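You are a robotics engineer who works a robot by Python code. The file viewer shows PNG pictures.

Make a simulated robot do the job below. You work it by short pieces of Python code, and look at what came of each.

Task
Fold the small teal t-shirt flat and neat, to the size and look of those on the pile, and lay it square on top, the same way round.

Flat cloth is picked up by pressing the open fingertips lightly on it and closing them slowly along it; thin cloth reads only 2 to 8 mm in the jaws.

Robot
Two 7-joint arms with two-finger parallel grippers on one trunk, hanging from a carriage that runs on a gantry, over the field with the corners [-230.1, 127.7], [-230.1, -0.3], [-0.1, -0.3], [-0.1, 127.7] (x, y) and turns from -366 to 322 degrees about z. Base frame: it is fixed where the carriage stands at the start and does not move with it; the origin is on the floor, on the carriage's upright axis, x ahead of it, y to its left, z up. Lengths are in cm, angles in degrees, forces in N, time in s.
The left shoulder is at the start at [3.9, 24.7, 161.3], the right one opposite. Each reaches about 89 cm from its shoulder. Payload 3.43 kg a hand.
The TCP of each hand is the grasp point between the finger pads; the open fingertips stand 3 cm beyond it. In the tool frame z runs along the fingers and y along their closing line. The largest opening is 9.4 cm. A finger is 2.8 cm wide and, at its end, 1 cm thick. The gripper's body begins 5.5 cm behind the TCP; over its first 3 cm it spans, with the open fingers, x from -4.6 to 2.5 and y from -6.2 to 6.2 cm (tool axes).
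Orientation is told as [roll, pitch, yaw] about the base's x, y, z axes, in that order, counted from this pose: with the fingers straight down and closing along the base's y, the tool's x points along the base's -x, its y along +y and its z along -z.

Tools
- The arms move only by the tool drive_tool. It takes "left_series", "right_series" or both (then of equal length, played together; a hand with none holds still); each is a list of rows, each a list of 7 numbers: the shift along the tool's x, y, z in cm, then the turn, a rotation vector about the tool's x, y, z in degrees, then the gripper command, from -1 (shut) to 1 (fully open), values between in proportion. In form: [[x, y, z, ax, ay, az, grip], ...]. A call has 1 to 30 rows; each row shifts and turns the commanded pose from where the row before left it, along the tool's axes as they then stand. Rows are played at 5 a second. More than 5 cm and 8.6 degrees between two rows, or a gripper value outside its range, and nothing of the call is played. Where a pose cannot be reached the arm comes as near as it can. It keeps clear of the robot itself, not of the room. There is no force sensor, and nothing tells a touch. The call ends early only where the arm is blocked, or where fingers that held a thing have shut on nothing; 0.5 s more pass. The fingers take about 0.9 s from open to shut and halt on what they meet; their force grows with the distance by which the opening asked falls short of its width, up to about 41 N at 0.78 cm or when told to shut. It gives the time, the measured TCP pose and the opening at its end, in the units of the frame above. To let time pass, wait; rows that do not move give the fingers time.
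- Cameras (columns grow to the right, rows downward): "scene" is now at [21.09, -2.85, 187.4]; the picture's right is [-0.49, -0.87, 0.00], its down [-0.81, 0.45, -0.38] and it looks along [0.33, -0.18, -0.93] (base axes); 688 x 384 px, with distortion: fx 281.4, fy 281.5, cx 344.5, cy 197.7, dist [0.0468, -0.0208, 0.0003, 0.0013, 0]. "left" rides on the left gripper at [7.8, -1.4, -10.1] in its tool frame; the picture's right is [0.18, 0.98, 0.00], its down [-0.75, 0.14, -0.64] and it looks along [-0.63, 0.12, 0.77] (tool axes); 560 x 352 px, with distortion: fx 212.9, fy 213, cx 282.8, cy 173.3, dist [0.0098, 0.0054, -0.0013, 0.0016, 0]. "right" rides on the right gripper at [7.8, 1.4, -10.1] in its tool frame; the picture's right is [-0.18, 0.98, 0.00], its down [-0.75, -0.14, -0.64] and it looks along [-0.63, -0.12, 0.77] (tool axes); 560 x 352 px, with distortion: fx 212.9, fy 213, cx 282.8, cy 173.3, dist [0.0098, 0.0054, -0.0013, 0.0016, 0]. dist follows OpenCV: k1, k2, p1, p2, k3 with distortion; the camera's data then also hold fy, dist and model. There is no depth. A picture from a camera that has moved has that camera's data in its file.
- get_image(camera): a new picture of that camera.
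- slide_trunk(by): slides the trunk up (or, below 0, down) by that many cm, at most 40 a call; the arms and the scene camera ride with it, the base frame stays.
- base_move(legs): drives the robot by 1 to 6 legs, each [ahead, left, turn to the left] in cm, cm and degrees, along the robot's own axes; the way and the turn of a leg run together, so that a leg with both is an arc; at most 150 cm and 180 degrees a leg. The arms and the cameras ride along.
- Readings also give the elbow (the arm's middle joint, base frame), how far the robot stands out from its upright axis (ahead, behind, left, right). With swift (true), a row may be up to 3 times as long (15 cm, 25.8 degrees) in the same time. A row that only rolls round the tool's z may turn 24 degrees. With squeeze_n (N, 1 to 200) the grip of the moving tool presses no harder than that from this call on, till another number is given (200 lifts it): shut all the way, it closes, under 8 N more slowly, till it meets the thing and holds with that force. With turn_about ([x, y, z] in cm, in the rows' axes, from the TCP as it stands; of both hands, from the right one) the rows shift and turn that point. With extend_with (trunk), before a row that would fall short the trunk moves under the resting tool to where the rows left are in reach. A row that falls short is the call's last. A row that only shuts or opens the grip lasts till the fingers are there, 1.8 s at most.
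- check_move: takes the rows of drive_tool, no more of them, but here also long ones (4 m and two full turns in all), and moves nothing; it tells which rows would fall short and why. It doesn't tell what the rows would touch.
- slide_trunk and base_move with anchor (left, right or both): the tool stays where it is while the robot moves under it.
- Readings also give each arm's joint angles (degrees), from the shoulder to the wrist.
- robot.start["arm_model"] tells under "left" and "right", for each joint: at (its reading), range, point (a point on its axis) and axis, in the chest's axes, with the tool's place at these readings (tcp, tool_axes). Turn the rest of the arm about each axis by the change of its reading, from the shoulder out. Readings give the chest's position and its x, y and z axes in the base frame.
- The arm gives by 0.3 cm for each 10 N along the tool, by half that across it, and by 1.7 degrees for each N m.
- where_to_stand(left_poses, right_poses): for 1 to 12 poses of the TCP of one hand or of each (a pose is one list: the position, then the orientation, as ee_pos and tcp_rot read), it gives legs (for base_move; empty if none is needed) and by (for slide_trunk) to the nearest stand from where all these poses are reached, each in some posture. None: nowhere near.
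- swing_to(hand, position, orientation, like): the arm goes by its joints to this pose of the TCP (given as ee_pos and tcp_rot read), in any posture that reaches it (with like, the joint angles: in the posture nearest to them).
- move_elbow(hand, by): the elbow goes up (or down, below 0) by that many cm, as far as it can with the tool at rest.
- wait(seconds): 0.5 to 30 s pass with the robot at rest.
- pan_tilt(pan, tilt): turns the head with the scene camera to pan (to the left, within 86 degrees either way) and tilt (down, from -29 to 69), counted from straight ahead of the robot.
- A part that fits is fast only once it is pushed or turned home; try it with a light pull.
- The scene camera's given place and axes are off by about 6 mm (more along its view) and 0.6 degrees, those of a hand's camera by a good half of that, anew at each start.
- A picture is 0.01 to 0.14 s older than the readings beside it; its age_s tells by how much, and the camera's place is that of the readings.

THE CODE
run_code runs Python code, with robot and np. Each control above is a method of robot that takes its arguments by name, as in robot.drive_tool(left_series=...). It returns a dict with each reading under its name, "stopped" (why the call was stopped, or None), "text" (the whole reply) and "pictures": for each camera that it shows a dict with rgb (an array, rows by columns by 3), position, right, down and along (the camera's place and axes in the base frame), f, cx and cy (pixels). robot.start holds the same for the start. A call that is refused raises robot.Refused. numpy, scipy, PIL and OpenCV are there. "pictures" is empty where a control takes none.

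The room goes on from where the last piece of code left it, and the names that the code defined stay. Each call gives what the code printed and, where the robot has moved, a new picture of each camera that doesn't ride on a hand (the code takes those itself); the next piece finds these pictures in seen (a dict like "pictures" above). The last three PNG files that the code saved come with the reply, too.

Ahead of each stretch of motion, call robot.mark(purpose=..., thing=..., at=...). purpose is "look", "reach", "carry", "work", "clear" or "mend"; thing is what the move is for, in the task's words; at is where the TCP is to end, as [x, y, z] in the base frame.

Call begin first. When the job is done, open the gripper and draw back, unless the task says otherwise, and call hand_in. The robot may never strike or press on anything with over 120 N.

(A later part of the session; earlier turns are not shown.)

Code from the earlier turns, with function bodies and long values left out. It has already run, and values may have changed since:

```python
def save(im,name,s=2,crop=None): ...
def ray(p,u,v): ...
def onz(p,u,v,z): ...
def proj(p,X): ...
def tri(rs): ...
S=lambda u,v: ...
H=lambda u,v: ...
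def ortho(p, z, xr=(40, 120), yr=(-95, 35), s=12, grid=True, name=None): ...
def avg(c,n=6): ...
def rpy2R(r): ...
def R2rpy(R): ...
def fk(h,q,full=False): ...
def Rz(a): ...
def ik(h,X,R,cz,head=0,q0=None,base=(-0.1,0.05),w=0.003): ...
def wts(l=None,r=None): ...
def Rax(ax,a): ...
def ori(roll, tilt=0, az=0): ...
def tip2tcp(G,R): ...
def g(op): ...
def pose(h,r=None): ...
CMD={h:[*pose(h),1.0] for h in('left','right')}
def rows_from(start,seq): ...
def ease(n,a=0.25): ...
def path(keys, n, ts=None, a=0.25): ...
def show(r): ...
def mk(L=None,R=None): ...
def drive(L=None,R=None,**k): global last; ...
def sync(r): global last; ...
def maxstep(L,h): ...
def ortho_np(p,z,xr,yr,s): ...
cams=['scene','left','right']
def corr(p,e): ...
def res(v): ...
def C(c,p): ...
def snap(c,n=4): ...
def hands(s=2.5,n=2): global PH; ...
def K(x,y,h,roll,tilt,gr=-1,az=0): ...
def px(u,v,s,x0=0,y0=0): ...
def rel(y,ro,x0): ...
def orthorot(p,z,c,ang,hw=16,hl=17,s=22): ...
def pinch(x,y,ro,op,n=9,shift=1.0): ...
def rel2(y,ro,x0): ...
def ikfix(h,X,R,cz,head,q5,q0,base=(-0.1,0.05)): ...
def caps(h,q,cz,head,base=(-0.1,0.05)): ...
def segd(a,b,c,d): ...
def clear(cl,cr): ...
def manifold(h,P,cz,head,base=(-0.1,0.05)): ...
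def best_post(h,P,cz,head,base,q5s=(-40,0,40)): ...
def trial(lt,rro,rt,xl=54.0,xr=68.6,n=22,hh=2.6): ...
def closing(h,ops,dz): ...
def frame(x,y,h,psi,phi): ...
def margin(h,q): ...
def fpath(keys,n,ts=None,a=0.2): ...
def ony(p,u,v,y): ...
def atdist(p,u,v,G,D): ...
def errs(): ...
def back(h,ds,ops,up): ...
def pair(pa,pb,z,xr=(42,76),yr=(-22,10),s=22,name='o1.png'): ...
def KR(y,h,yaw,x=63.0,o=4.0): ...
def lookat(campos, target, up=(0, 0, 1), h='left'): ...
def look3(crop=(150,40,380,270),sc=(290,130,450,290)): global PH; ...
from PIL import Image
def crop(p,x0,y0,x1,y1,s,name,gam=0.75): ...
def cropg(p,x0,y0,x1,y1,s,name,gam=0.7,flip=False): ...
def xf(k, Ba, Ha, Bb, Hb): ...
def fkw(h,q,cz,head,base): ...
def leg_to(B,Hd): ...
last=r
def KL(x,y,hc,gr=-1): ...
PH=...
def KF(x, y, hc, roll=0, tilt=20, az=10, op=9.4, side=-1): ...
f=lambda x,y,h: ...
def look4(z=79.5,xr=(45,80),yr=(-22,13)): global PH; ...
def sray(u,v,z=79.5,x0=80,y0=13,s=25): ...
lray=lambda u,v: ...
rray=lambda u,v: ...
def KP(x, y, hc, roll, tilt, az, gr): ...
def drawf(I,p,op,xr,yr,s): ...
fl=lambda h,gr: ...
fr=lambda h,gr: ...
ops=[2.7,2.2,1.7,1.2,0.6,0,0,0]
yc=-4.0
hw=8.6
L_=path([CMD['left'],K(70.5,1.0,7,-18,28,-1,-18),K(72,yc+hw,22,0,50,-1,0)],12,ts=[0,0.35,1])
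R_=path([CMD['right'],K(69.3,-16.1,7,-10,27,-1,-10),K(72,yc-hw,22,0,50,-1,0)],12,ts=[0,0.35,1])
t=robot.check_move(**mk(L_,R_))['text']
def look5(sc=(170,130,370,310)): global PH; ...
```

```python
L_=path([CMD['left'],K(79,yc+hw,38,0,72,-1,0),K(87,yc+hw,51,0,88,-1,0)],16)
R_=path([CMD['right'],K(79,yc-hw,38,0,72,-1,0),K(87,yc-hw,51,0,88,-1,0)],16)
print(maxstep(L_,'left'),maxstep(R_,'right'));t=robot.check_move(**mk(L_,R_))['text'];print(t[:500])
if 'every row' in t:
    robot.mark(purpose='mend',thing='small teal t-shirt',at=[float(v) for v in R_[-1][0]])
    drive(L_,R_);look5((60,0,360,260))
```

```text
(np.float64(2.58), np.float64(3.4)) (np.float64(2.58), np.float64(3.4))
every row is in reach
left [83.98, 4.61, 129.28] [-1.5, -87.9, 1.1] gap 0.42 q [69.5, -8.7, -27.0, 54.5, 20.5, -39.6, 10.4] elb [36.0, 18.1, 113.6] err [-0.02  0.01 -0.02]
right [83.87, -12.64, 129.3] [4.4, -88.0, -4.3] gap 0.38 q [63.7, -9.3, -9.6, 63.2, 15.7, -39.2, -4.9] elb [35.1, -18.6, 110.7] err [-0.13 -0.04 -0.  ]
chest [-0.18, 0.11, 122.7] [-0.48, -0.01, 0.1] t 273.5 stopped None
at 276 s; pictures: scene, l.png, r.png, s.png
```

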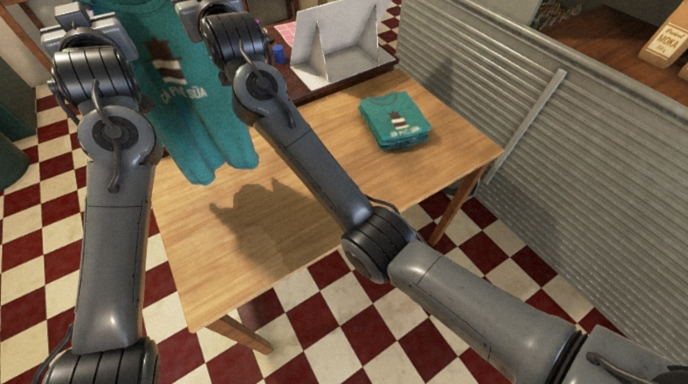

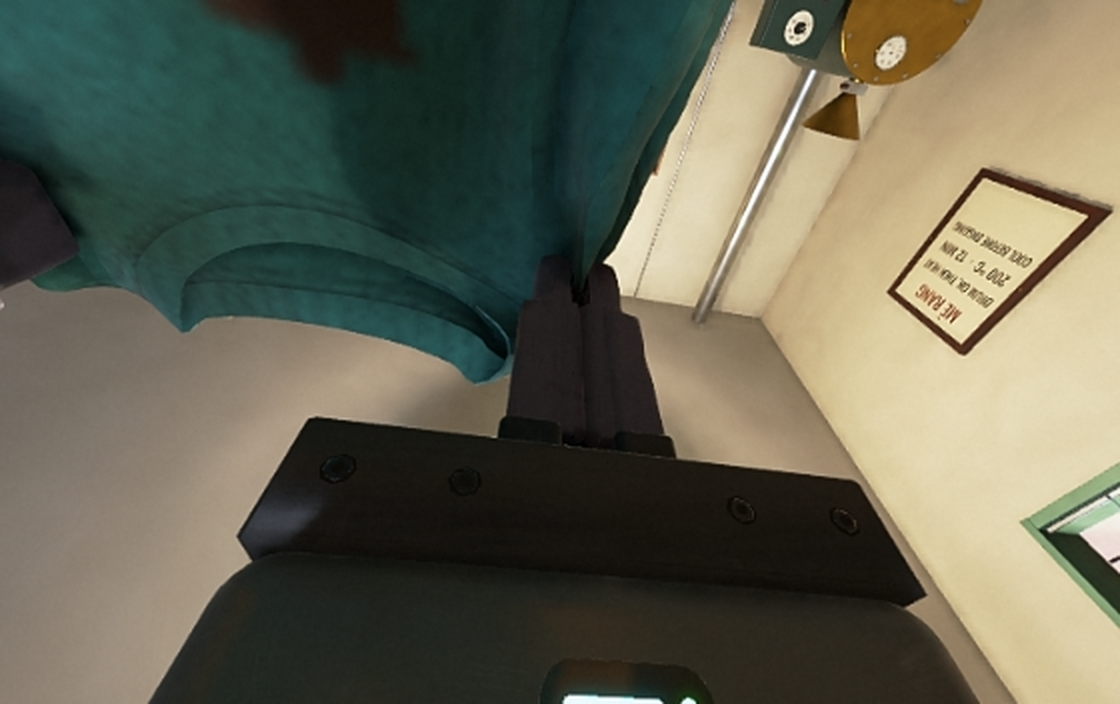

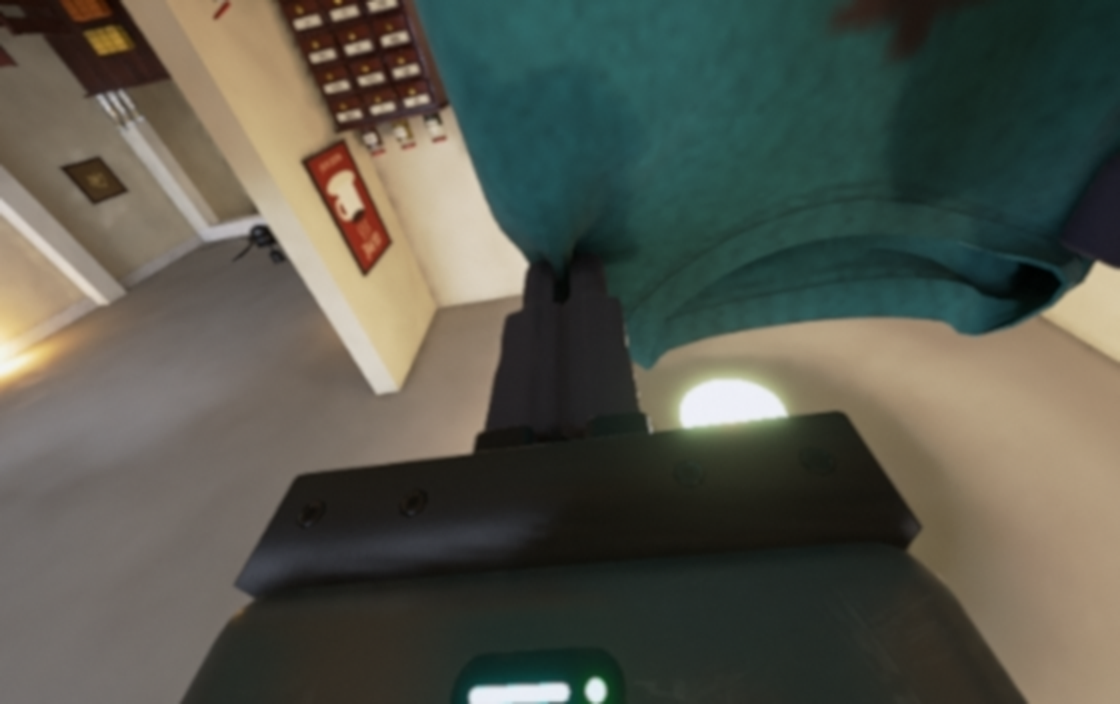

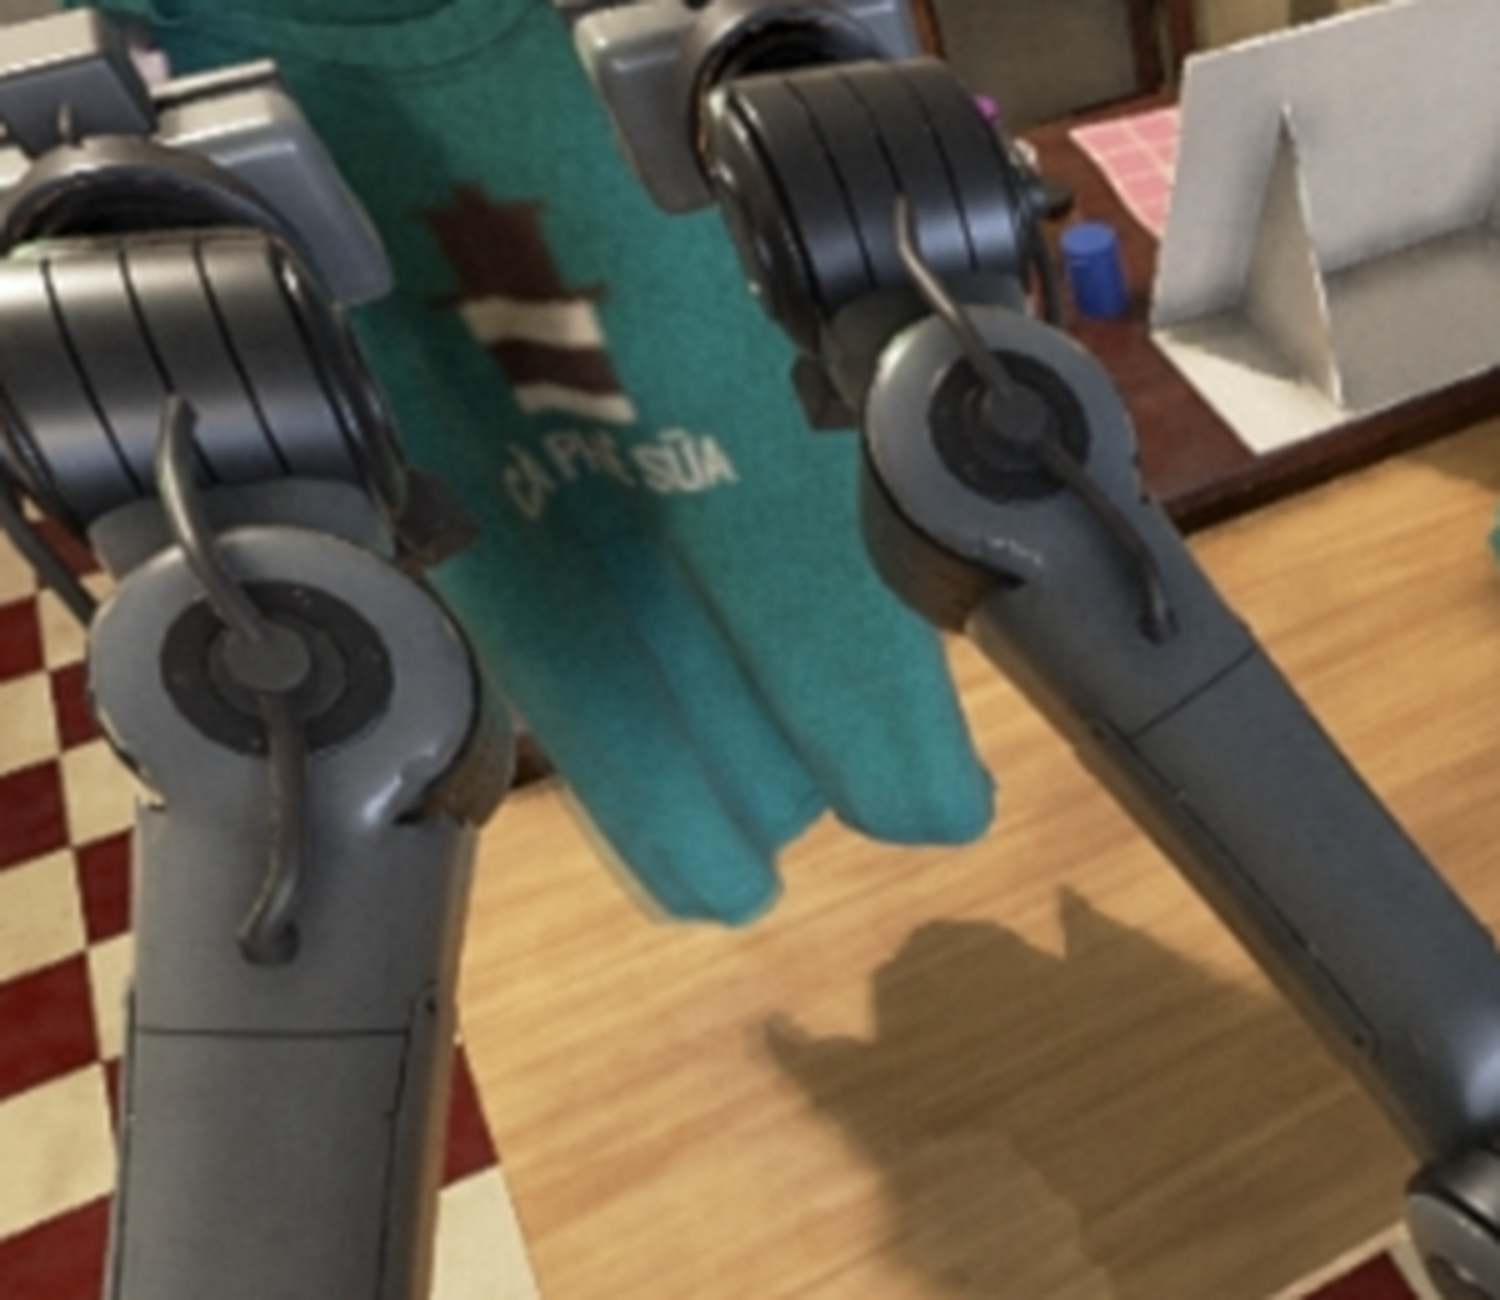

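```python
ps=[snap('scene',1) for i in range(4)]
I=Image.new('RGB',(1400,1400))
for i,p in enumerate(ps):
    I.paste(Image.fromarray(np.asarray(p['rgb'])[110:250,160:300].astype(np.uint8)).resize((700,700),Image.BICUBIC),((i%2)*700,(i//2)*700))
I.save('s.png')
p=ps[-1]
for P in ([87,-4,84],[87,4.6,84],[87,-12.6,84],[82,-4,84],[92,-4,84],[87,-4,78]): print(P,proj(p,np.array(P,float)).round(1))
for x in (90,91,92,93):
    L_=path([CMD['left'],K(x,yc+hw,47,0,90,-1,0)],4);R_=path([CMD['right'],K(x,yc-hw,47,0,90,-1,0)],4)
    print(x,robot.check_move(**mk(L_,R_))['text'][:200])
```

```text
[87, -4, 84] [[229.9 171.8]]
[87, 4.6, 84] [[201.5 183.8]]
[87, -12.6, 84] [[256.4 160.5]]
[82, -4, 84] [[235.8 182.8]]
[92, -4, 84] [[224.3 161.3]]
[87, -4, 78] [[236.1 183.6]]
90 every row is in reach
91 every row is in reach
92 every row is in reach
93 every row is in reach
at 276 s; pictures: scene, s.png
```

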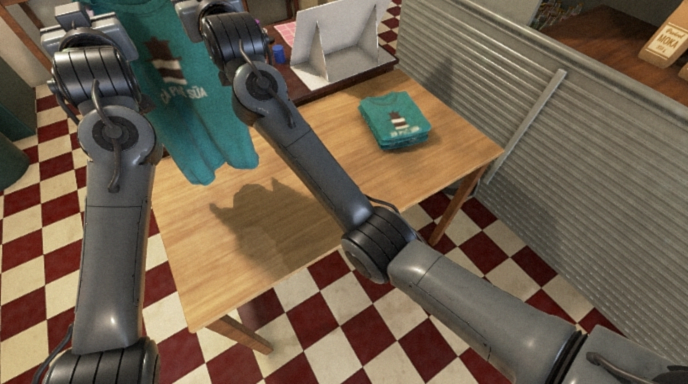

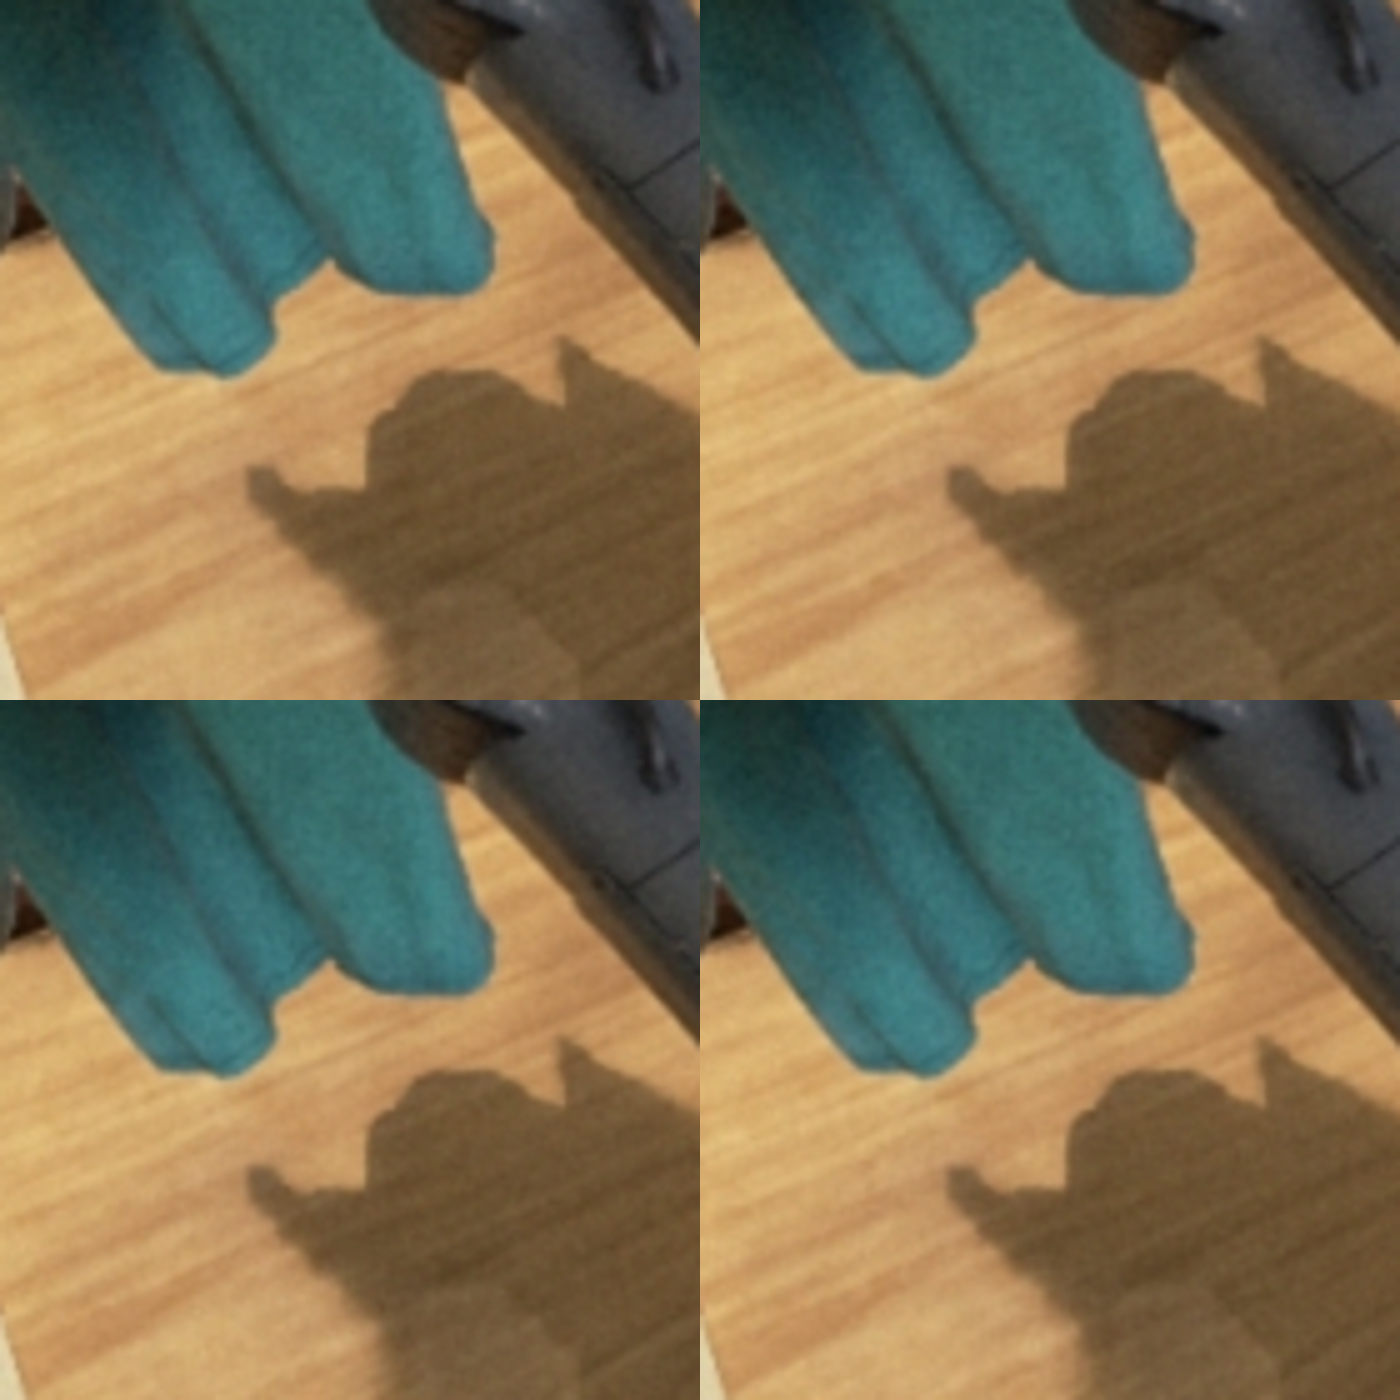

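```python
pts=[(92.8,47.0,90),(89,43.5,90),(82,37,90),(74,29,90)]
L_=path([CMD['left']]+[K(x,yc+hw,h,0,t,-1,0) for x,h,t in pts],22,ts=[0,1.3,2.2,3.5,5])
R_=path([CMD['right']]+[K(x,yc-hw,h,0,t,-1,0) for x,h,t in pts],22,ts=[0,1.3,2.2,3.5,5])
print(maxstep(L_,'left'),maxstep(R_,'right'));t=robot.check_move(**mk(L_,R_))['text'];print(t[:500])
if 'every row' in t:
    robot.mark(purpose='mend',thing='small teal t-shirt',at=[float(v) for v in R_[-1][0]])
    drive(L_,R_);look5((100,40,360,280))
```

```text
(np.float64(2.15), np.float64(0.43)) (np.float64(2.15), np.float64(0.43))
every row is in reach
left [71.01, 4.6, 107.27] [12.7, -89.8, -13.0] gap 0.42 q [33.3, 0.3, -39.6, 86.4, 37.7, -30.7, 3.1] elb [24.5, 22.9, 95.7] err [0.01 0.   0.07]
right [70.96, -12.6, 107.25] [131.0, -89.7, -130.8] gap 0.38 q [23.1, -6.7, -15.6, 94.3, 18.8, -26.8, -8.4] elb [19.7, -19.8, 93.0] err [-0.04  0.    0.05]
chest [-0.16, 0.1, 122.71] [-0.48, -0.01, 0.1] t 280.6 stopped None
at 282 s; pictures: scene, l.png, r.png, s.png
```

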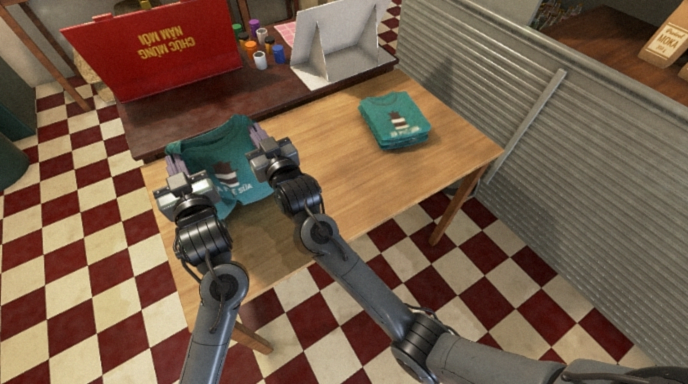

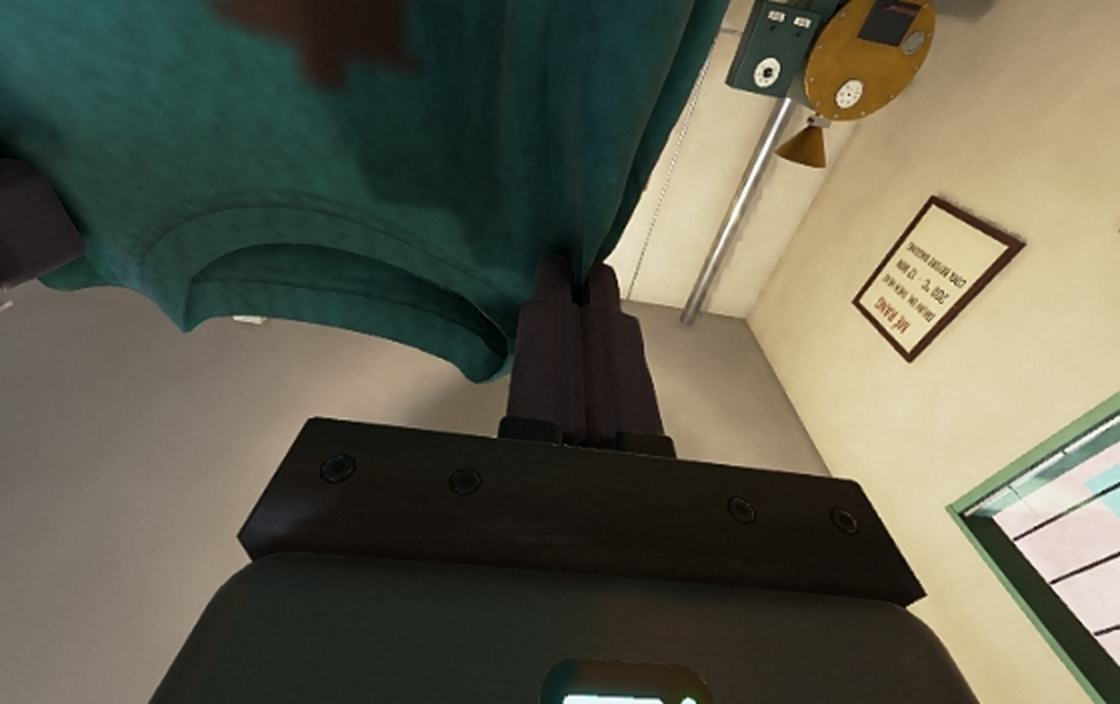

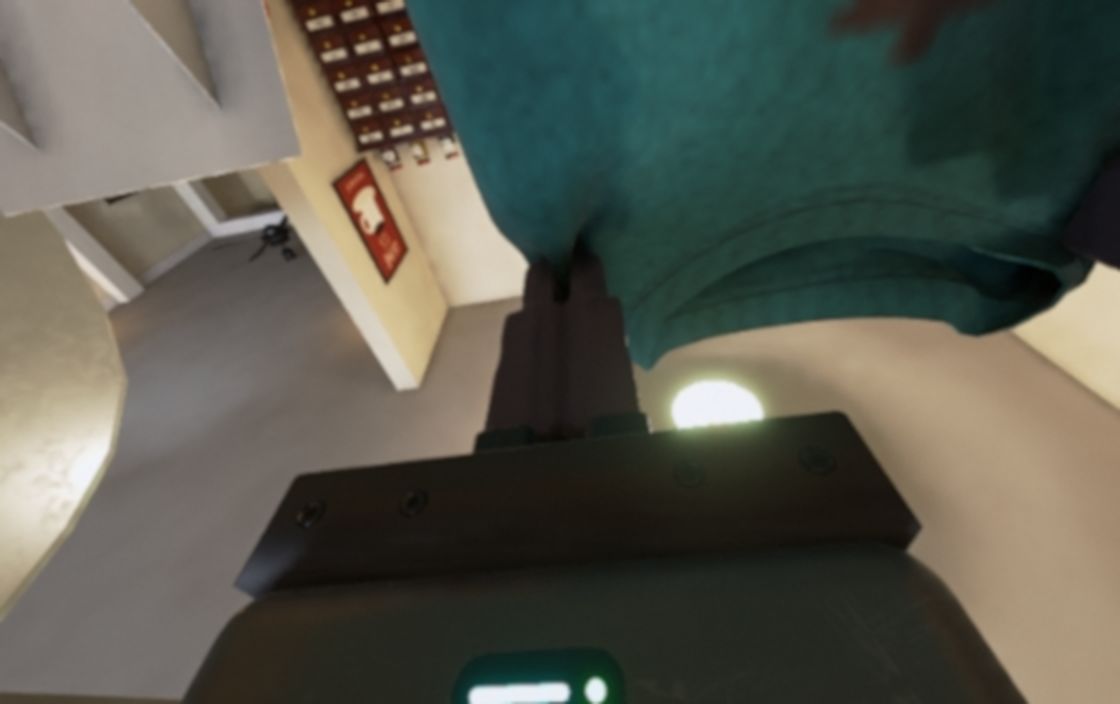

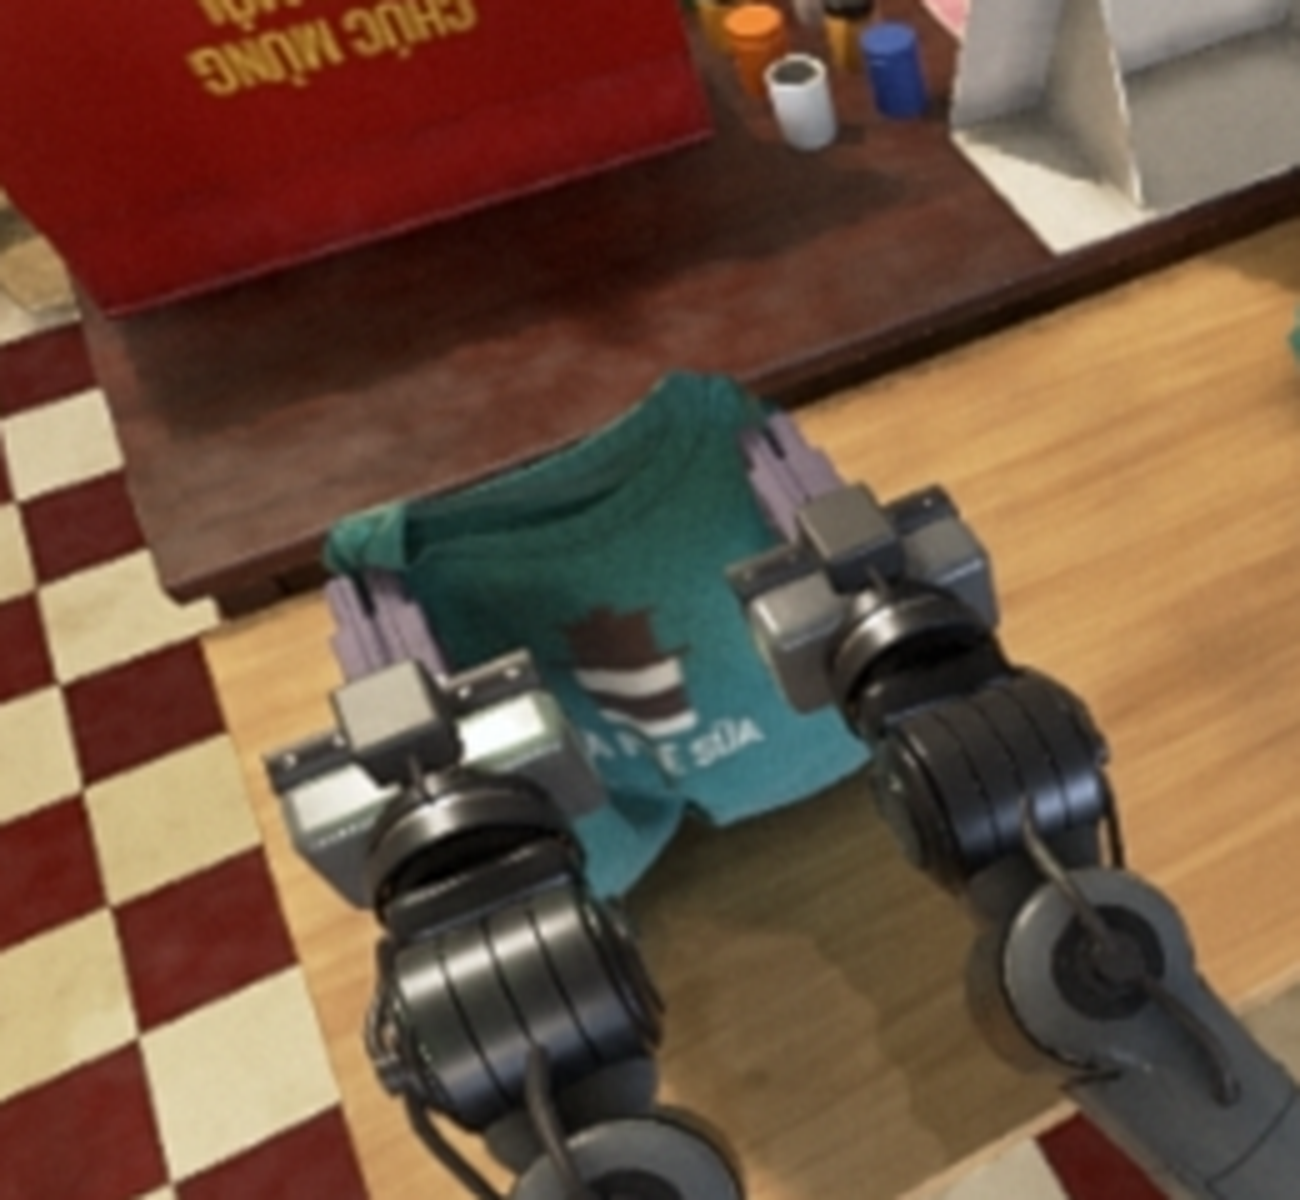

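```python
ql=np.array(last['left_joint angles']);qr=np.array(last['right_joint angles'])
for bx,c,x,h,t in ((0,122.7,68,23,90),(-20,122.7,68,23,90),(-20,122.7,47,1.5,100),(-24,122.7,47,1.5,100),(-24,108,47,1.5,100)):
    o=[]
    for hd,y,q0 in(('left',yc+hw,ql),('right',yc-hw,qr)):
        k=K(x,y,h,0,t,-1,0);q,e1,e2=ik(hd,k[0],k[1],c,0,q0,base=(bx-0.2,0.1));o.append((q.round(0),round(e1,2)))
    print(bx,c,x,h,o)
L_=path([CMD['left'],K(67,yc+hw,22,0,90,-1,0)],6);R_=path([CMD['right'],K(67,yc-hw,22,0,90,-1,0)],6)
t=robot.check_move(**mk(L_,R_))['text'];print(t[:500])
```

```text
0 122.7 68 23 [(array([ 25.,   5., -47.,  93.,  45., -26.,   3.]), np.float64(0.0)), (array([ 11.,  -2., -20., 102.,  22., -22.,  -7.]), np.float64(0.0))]
-20 122.7 68 23 [(array([ 57., -13., -29.,  28.,  26.,  -2.,  18.]), np.float64(0.01)), (array([ 47.,  -9., -10.,  45.,  13.,  -3.,   1.]), np.float64(0.0))]
-20 122.7 47 1.5 [(array([ 20., -10., -34.,  44.,  41.,  27.,  18.]), np.float64(0.0)), (array([ 11.,  -6., -15.,  59.,  17.,  29.,   2.]), np.float64(0.0))]
-24 122.7 47 1.5 [(array([ 28., -16., -19.,  30.,  29.,  37.,  10.]), np.float64(0.01)), (array([ 19.,  -8., -11.,  48.,  15.,  32.,   2.]), np.float64(0.0))]
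-24 108 47 1.5 [(array([ 25.,   0., -45.,  71.,  43.,  -1.,  14.]), np.float64(0.0)), (array([ 13.,  -4., -17.,  81.,  17.,   5.,  -1.]), np.float64(0.0))]
every row is in reach
at 282 s; pictures: scene
```

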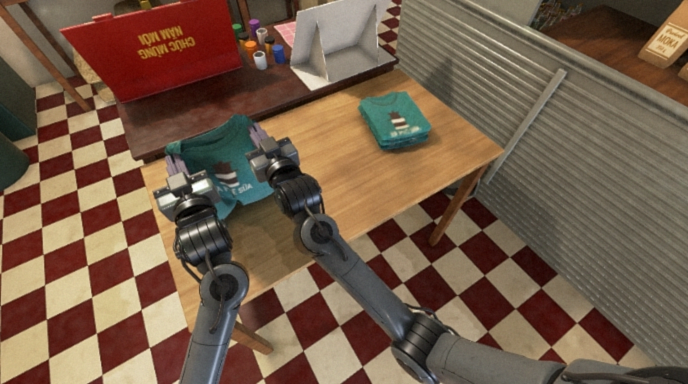

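```python
robot.mark(purpose='mend',thing='small teal t-shirt',at=[44.5,-12.6,80.0])
drive(L_,R_)
r=robot.base_move(legs=[[-20,0,0]],anchor='both');sync(r);show(r)
L_=path([CMD['left'],K(55,yc+hw,10.5,0,95,-1,0)],9);R_=path([CMD['right'],K(55,yc-hw,10.5,0,95,-1,0)],9)
t=robot.check_move(**mk(L_,R_))['text'];print(t[:500])
if 'every row' in t:
    drive(L_,R_)
    PH={c:snap(c,3) for c in cams};ortho(PH['scene'],79.5,(40,105),(-32,24),16,name='s.png')
```

```text
left [63.96, 4.59, 100.26] [7.7, -89.8, -8.1] gap 0.42 q [21.6, 4.4, -45.4, 94.5, 44.8, -24.9, 1.4] elb [18.4, 25.0, 92.0] err [-0.04 -0.01  0.06]
right [63.93, -12.61, 100.15] [130.6, -89.8, -130.5] gap 0.38 q [8.2, -4.4, -18.6, 102.6, 20.1, -20.0, -8.5] elb [11.5, -21.0, 89.8] err [-0.07 -0.01 -0.05]
chest [-0.14, 0.1, 122.75] [-0.48, -0.01, 0.1] t 283.6 stopped None
left [64.02, 4.58, 100.22] [6.5, -89.8, -6.8] gap 0.42 q [53.0, -10.8, -32.6, 33.7, 26.6, -4.7, 19.7] elb [11.8, 16.7, 105.0] err [0. 0. 0.]
right [64.01, -12.6, 100.19] [124.8, -89.7, -124.7] gap 0.38 q [44.6, -8.3, -10.6, 48.2, 13.0, -3.5, 1.1] elb [9.5, -19.1, 101.1] err [0. 0. 0.]
chest [-20.11, 0.16, 122.74] [-20.07, 0.13, -0.1] t 288.5 stopped None
every row is in reach
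left [52.05, 4.59, 88.47] [177.8, -85.1, -178.2] gap 0.42 q [29.0, -5.5, -38.8, 53.6, 36.9, 4.7, 16.9] elb [2.3, 19.5, 94.6] err [ 0.04 -0.01  0.03]
right [52.08, -12.6, 88.54] [179.4, -85.1, -179.1] gap 0.38 q [20.2, -6.0, -14.3, 65.5, 15.2, 8.4, 0.4] elb [-1.7, -20.2, 92.2] err [0.07 0.   0.1 ]
chest [-20.09, 0.15, 122.75] [-20.06, 0.13, -0.1] t 291.1 stopped None
at 291 s; pictures: scene, s.png
```

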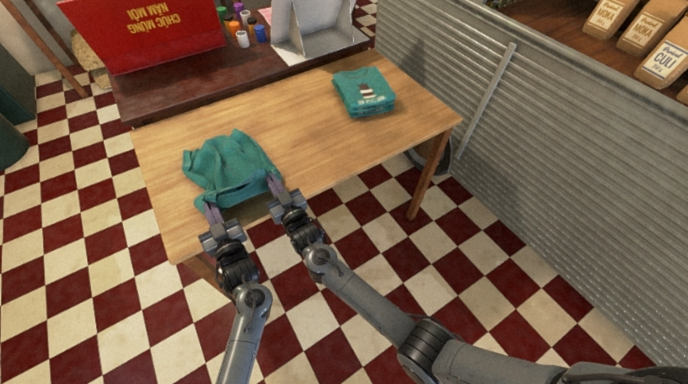

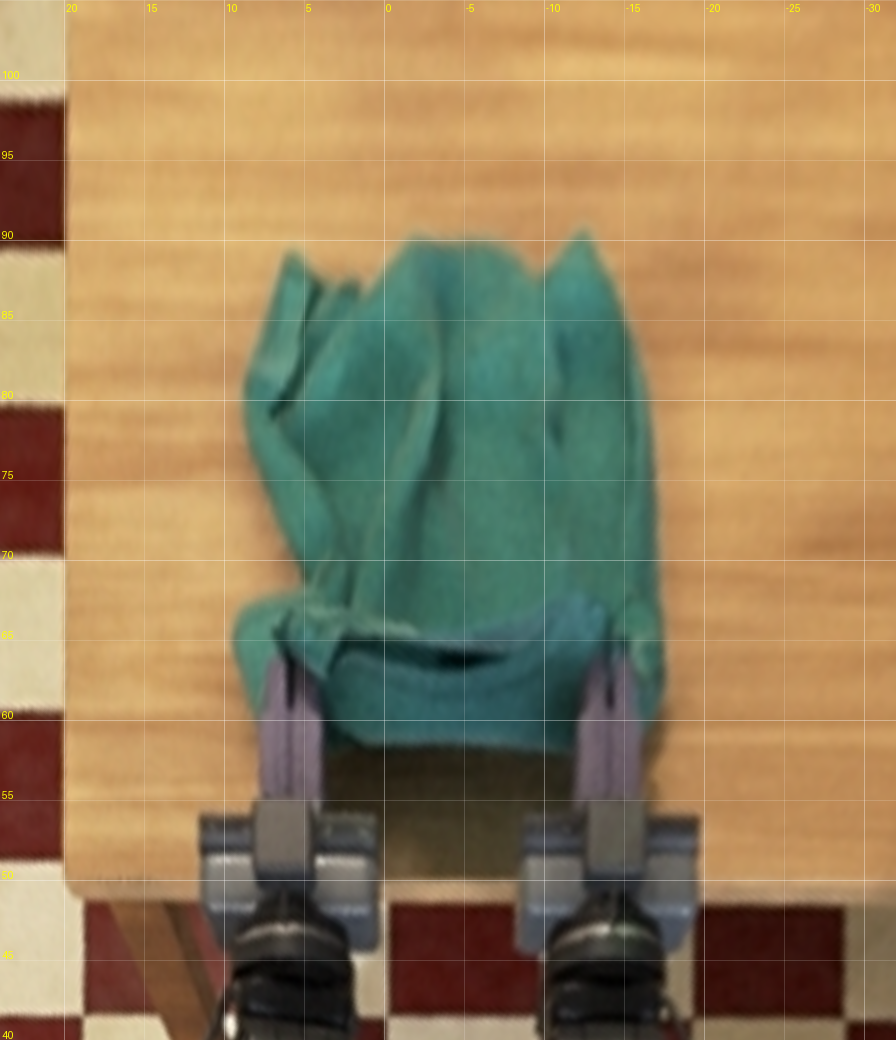

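```python
def both(f): return f(yc+hw),f(yc-hw)
def seq(h,y):
    A=path([CMD[h],K(48.0,y,3.0,0,103,-1,0)],7)
    B=[K(48.0,y,3.0-0.1*i,0,103,g(o),0) for i,o in enumerate((1.5,3.0,3.5,3.5,3.5),1)]
    C=path([B[-1],K(43.5,y,2.0,0,100,g(3.5),0)],4)
    return A+B+C
L_,R_=seq('left',yc+hw),seq('right',yc-hw)
print(maxstep(L_,'left'));t=robot.check_move(**mk(L_,R_))['text'];print(t[:500])
if 'every row' in t:
    robot.mark(purpose='mend',thing='small teal t-shirt',at=[float(v) for v in R_[-1][0]])
    drive(L_,R_)
    PH={c:snap(c,3) for c in cams};ortho(PH['scene'],79.5,(38,100),(-32,24),16,name='s.png')
```

```text
(np.float64(1.82), np.float64(1.39))
every row is in reach
left [40.58, 4.61, 79.68] [-179.4, -79.9, 179.3] gap 3.5 q [15.3, -4.7, -44.1, 53.8, 48.2, 20.3, 21.6] elb [-5.0, 19.8, 90.9] err [0.03 0.01 0.  ]
right [40.58, -12.6, 79.69] [-179.7, -80.1, 179.6] gap 3.5 q [4.2, -5.0, -16.4, 68.6, 17.6, 26.2, 1.3] elb [-10.7, -20.7, 89.4] err [0.03 0.   0.01]
chest [-20.1, 0.15, 122.76] [-20.07, 0.13, -0.1] t 294.9 stopped None
at 297 s; pictures: scene, s.png
```

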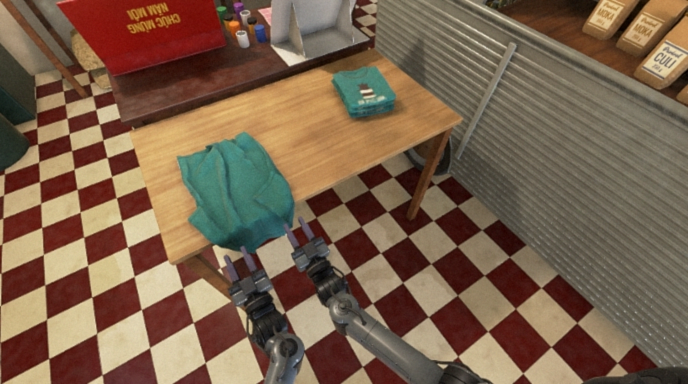

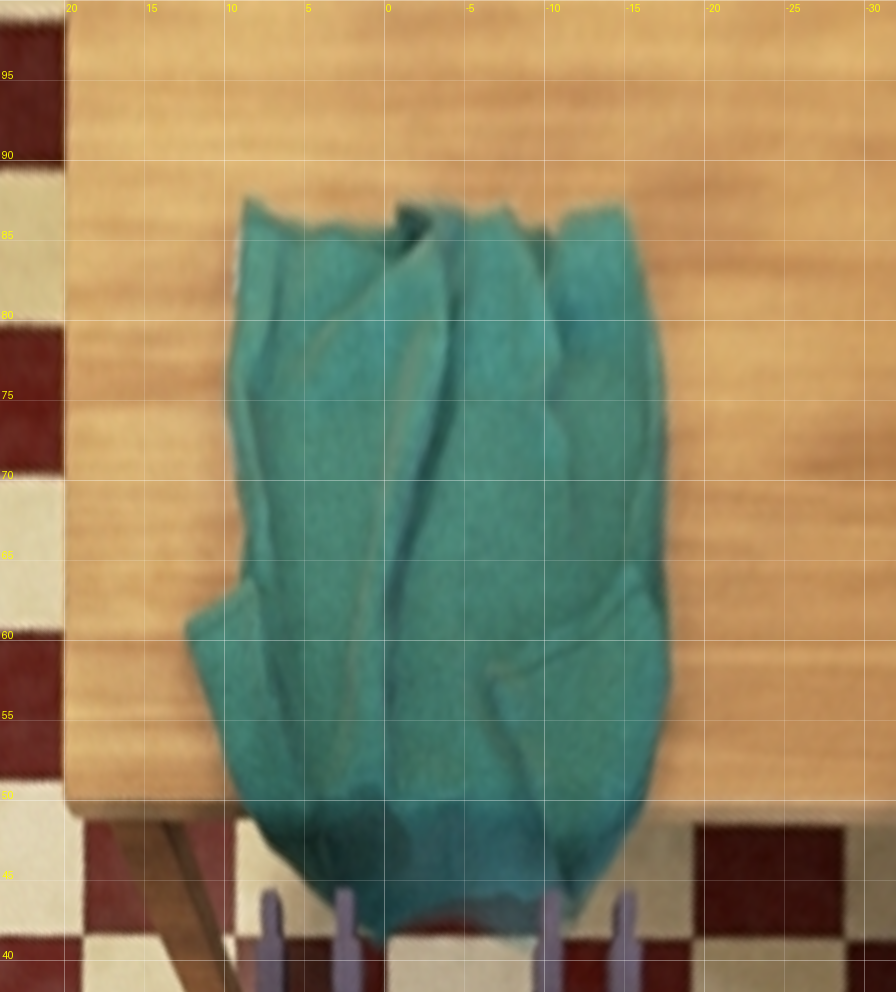

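```python
print(last['trunk travel left (down, up)'])
L_=path([CMD['left'],K(43.5,5.5,9,0,85,g(3.0),0),K(52,6.5,23,0,36,g(0.6),0)],17,ts=[0,0.3,1])
R_=path([CMD['right'],K(43.5,-13,9,0,85,g(3.0),0),K(52,-14,23,0,36,g(0.6),0)],17,ts=[0,0.3,1])
print(maxstep(L_,'left'));t=robot.check_move(**mk(L_,R_))['text'];print(t[:500])
if 'every row' in t:
    robot.mark(purpose='reach',thing='hem of the small teal t-shirt',at=[80.3,-14,81.5])
    drive(L_,R_)
    r=robot.base_move(legs=[leg_to((-0.3,0.1),0.0)]);sync(r)
    PS=snap('scene',4)
    r=robot.slide_trunk(by=-10);sync(r);show(r)
    PH={c:snap(c,3) for c in cams}
    save(PH['left']['rgb'],'l.png',2);save(PH['right']['rgb'],'r.png',2)
    ims=[ortho(PH[c],79.0,(62,92),(-22,14),18) for c in('left','right')]
    I=Image.new('RGB',(ims[0].width*2,ims[0].height))
    for i,m in enumerate(ims): I.paste(m,(i*m.width,0))
    I.save('s.png')
```

```text
[-38.0, 40.1]
(np.float64(2.15), np.float64(5.1))
every row is in reach
left [50.24, 6.45, 103.63] [0.0, -36.0, 0.0] gap 0.76 q [49.1, -7.9, -28.5, 74.0, 43.2, -89.1, -13.6] elb [11.0, 18.6, 103.0] err [ 0.   -0.05  0.  ]
right [50.23, -13.98, 103.65] [0.0, -35.9, -0.1] gap 0.57 q [46.4, -3.6, -21.4, 79.4, 44.7, -90.8, -23.0] elb [10.3, -21.3, 101.6] err [-0.01  0.02  0.02]
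chest [-20.11, 0.15, 122.76] [-20.06, 0.13, -0.1] t 301.3 stopped None
left [69.84, 6.52, 93.71] [0.1, -36.1, 0.1] gap 0.76 q [49.2, -7.9, -28.6, 74.0, 43.6, -89.1, -13.9] elb [30.5, 18.6, 93.0] err [0. 0. 0.]
right [69.88, -13.92, 93.73] [0.0, -36.0, 0.0] gap 0.57 q [46.5, -3.6, -21.3, 79.5, 44.3, -90.8, -22.7] elb [29.9, -21.3, 91.6] err [0. 0. 0.]
chest [-0.51, 0.11, 112.74] [-0.17, 0.26, -0.2] t 305.2 stopped None
at 305 s; pictures: scene, l.png, r.png, s.png
```

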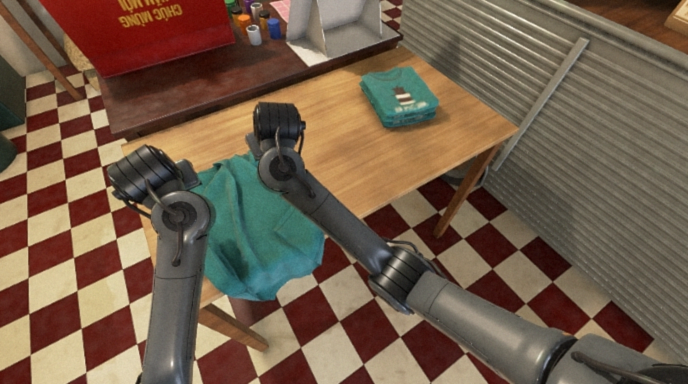

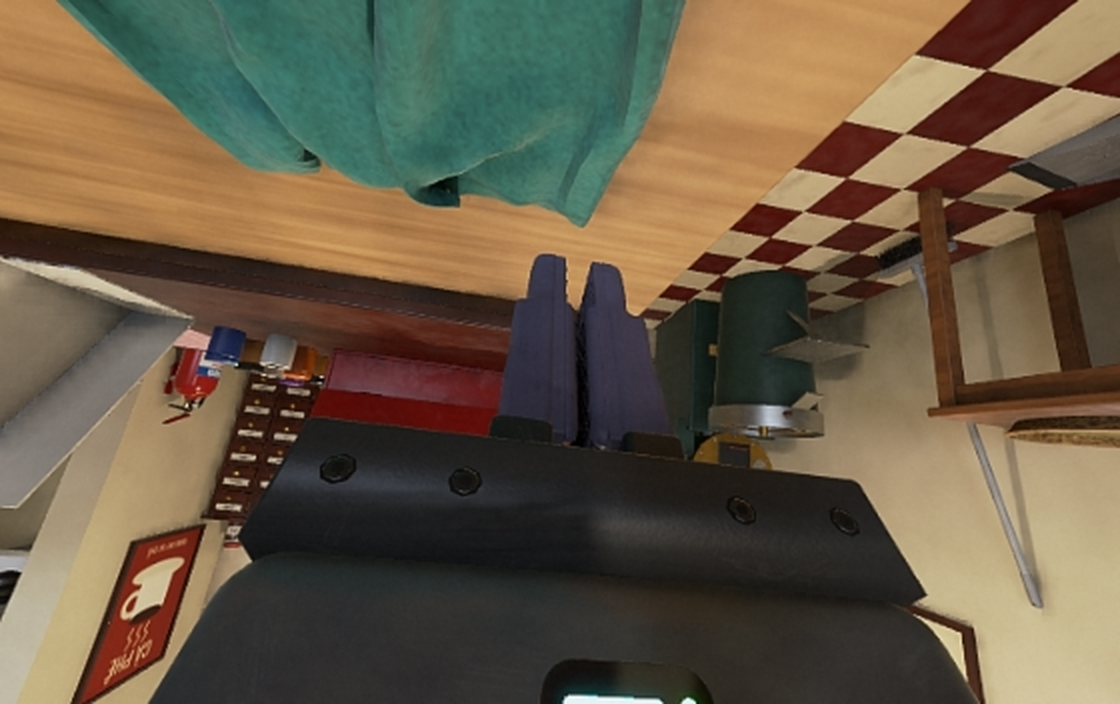

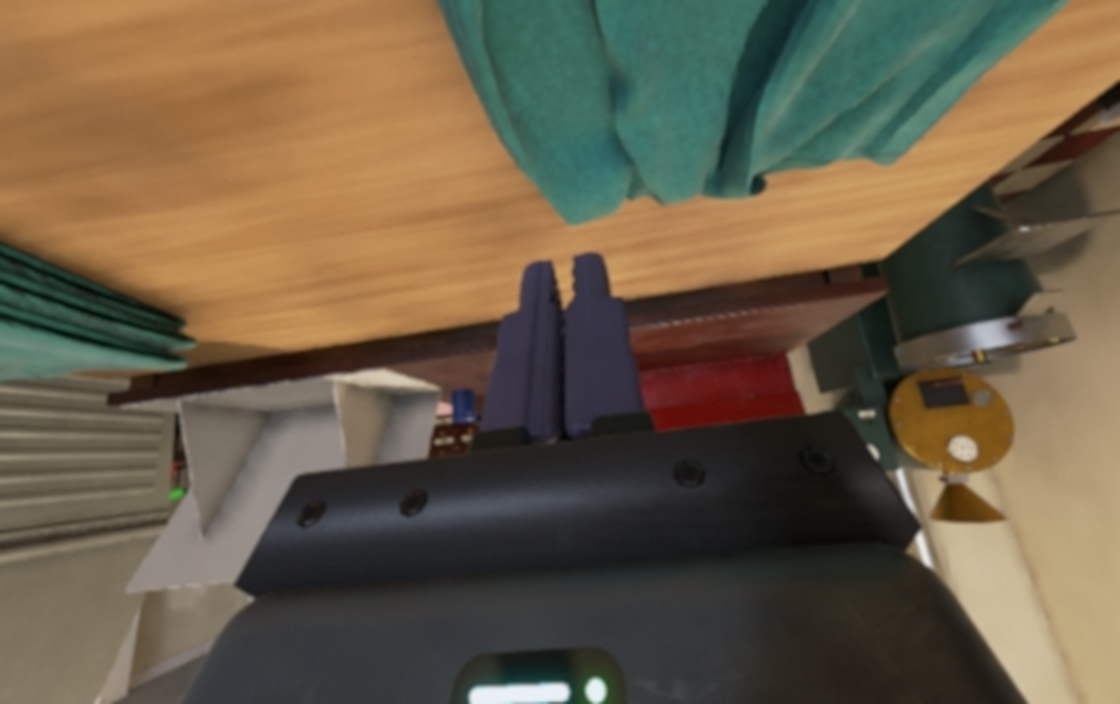

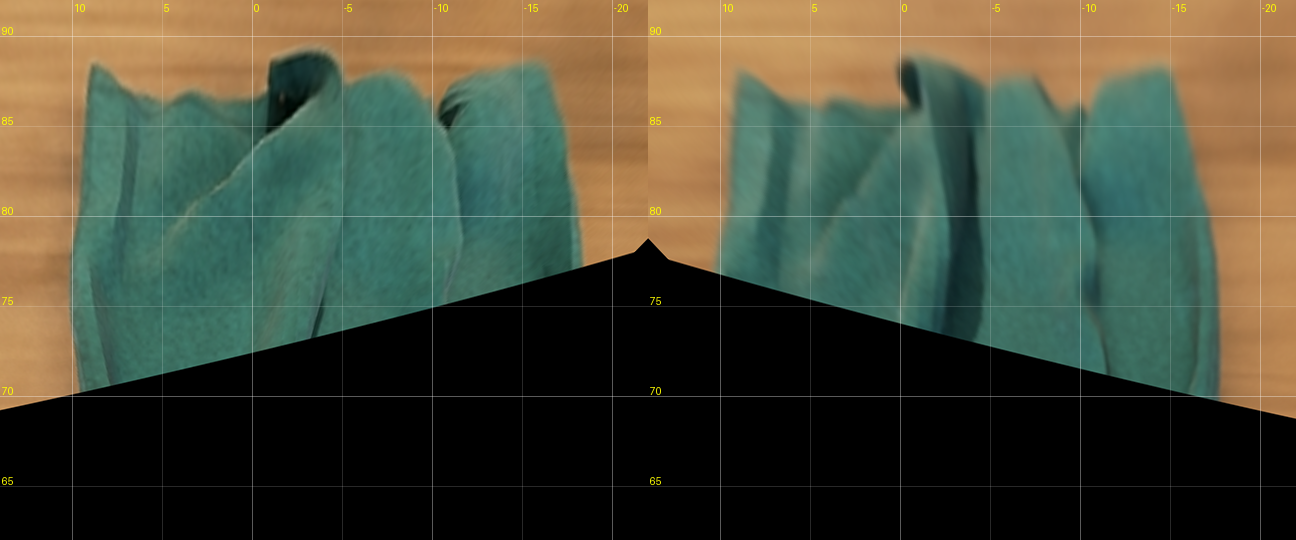

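```python
def KC(x,y,hc,tilt=35,gr=-1,roll=0,az=0):
    # rear corner of the fingertips touches at (x,y), height hc
    d=np.array([np.cos(np.radians(az)),np.sin(np.radians(az))])*1.4*np.cos(np.radians(tilt))
    return K(x+d[0],y+d[1],hc+1.4*np.sin(np.radians(tilt)),roll,tilt,gr,az)
def sq(h,y,dy):
    A=path([CMD[h],KC(80.2,y,4,gr=g(0.5)),KC(80.8,y,-0.15,gr=g(0.5))],10,ts=[0,0.65,1])
    return A+path([A[-1],KC(82.0,y+dy,-0.15,gr=g(0.5))],7)
L_,R_=sq('left',5.3,4.2),sq('right',-13.8,-3.3)
print(maxstep(L_,'left'));t=robot.check_move(**mk(L_,R_))['text'];print(t[:500])
def look6(z=78.6,xr=(38,95),yr=(-38,22),s=16):
    global PH
    PH={c:snap(c,3) for c in cams}
    save(PH['left']['rgb'],'l.png',2);save(PH['right']['rgb'],'r.png',2)
    ortho(PH['scene'],z,xr,yr,s,name='s.png')
if 'every row' in t:
    robot.mark(purpose='mend',thing='hem of the small teal t-shirt',at=[float(v) for v in R_[-1][0]])
    drive(L_,R_);look6()
```

```text
(np.float64(2.94), np.float64(0.21))
left hand would fall short: row 16 (row 16: the arm is stretched; short by 0.8 cm and 0.0 degrees; the last pose is in reach with the trunk moved by -5.0 cm; with extend_with the robot looks for a place from which the rows are in reach)
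at 305 s; pictures: scene
```

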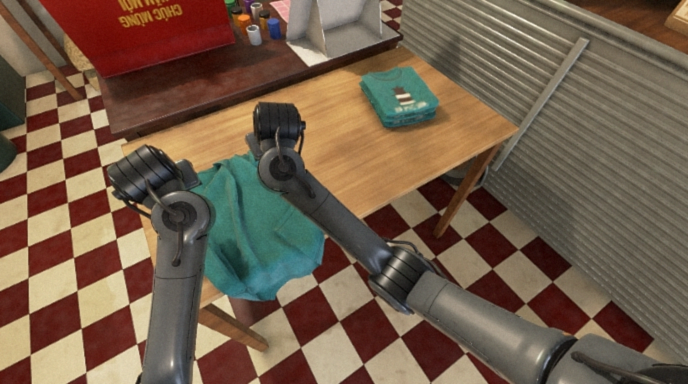

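```python
def sq(h,y,dy,x0,x1):
    A=path([CMD[h],KC(x0-0.6,y,4,gr=g(0.5)),KC(x0,y,-0.15,gr=g(0.5))],10,ts=[0,0.65,1])
    return A+path([A[-1],KC(x1,y+dy,-0.15,gr=g(0.5))],7)
L_,R_=sq('left',5.6,4.2,79.2,80.0),sq('right',-13.8,-3.3,80.0,80.8)
ql=np.array(last['left_joint angles'])
for k in (L_[9],L_[-1]): print(ik('left',k[0],k[1],112.74,-0.2,ql,base=(-0.5,0.1)))
print(maxstep(L_,'left'));t=robot.check_move(**mk(L_,R_))['text'];print(t[:500])
if 'every row' in t:
    robot.mark(purpose='mend',thing='hem of the small teal t-shirt',at=[float(v) for v in R_[-1][0]])
    drive(L_,R_);look6()
```

```text
(array([ 59.39228532, -15.75336549, -10.35902449,  31.10164267,
        18.28416335, -57.00215161,   0.82136467]), np.float64(0.005814646657376316), np.float64(0.0034363079415163453))
(array([ 58.3676301 , -12.91689649,  -6.74526734,  33.84068316,
        17.33138145, -57.71169796,  -3.17461684]), np.float64(0.004893218391292444), np.float64(0.002598307448189585))
(np.float64(2.59), np.float64(0.21))
every row is in reach
left [79.44, 9.74, 81.46] [-0.3, -35.2, 0.3] gap 0.49 q [58.8, -14.0, -4.8, 33.1, 19.7, -56.7, -6.3] elb [33.1, 16.3, 98.4] err [ 0.01 -0.06  0.15]
right [80.21, -17.02, 81.4] [0.0, -34.8, 0.2] gap 0.46 q [58.3, -10.3, 3.7, 35.8, 20.2, -57.3, -16.7] elb [33.5, -18.7, 97.9] err [-0.02  0.08  0.09]
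chest [-0.49, 0.11, 112.75] [-0.17, 0.26, -0.2] t 308.9 stopped None
at 309 s; pictures: scene, l.png, r.png, s.png
```

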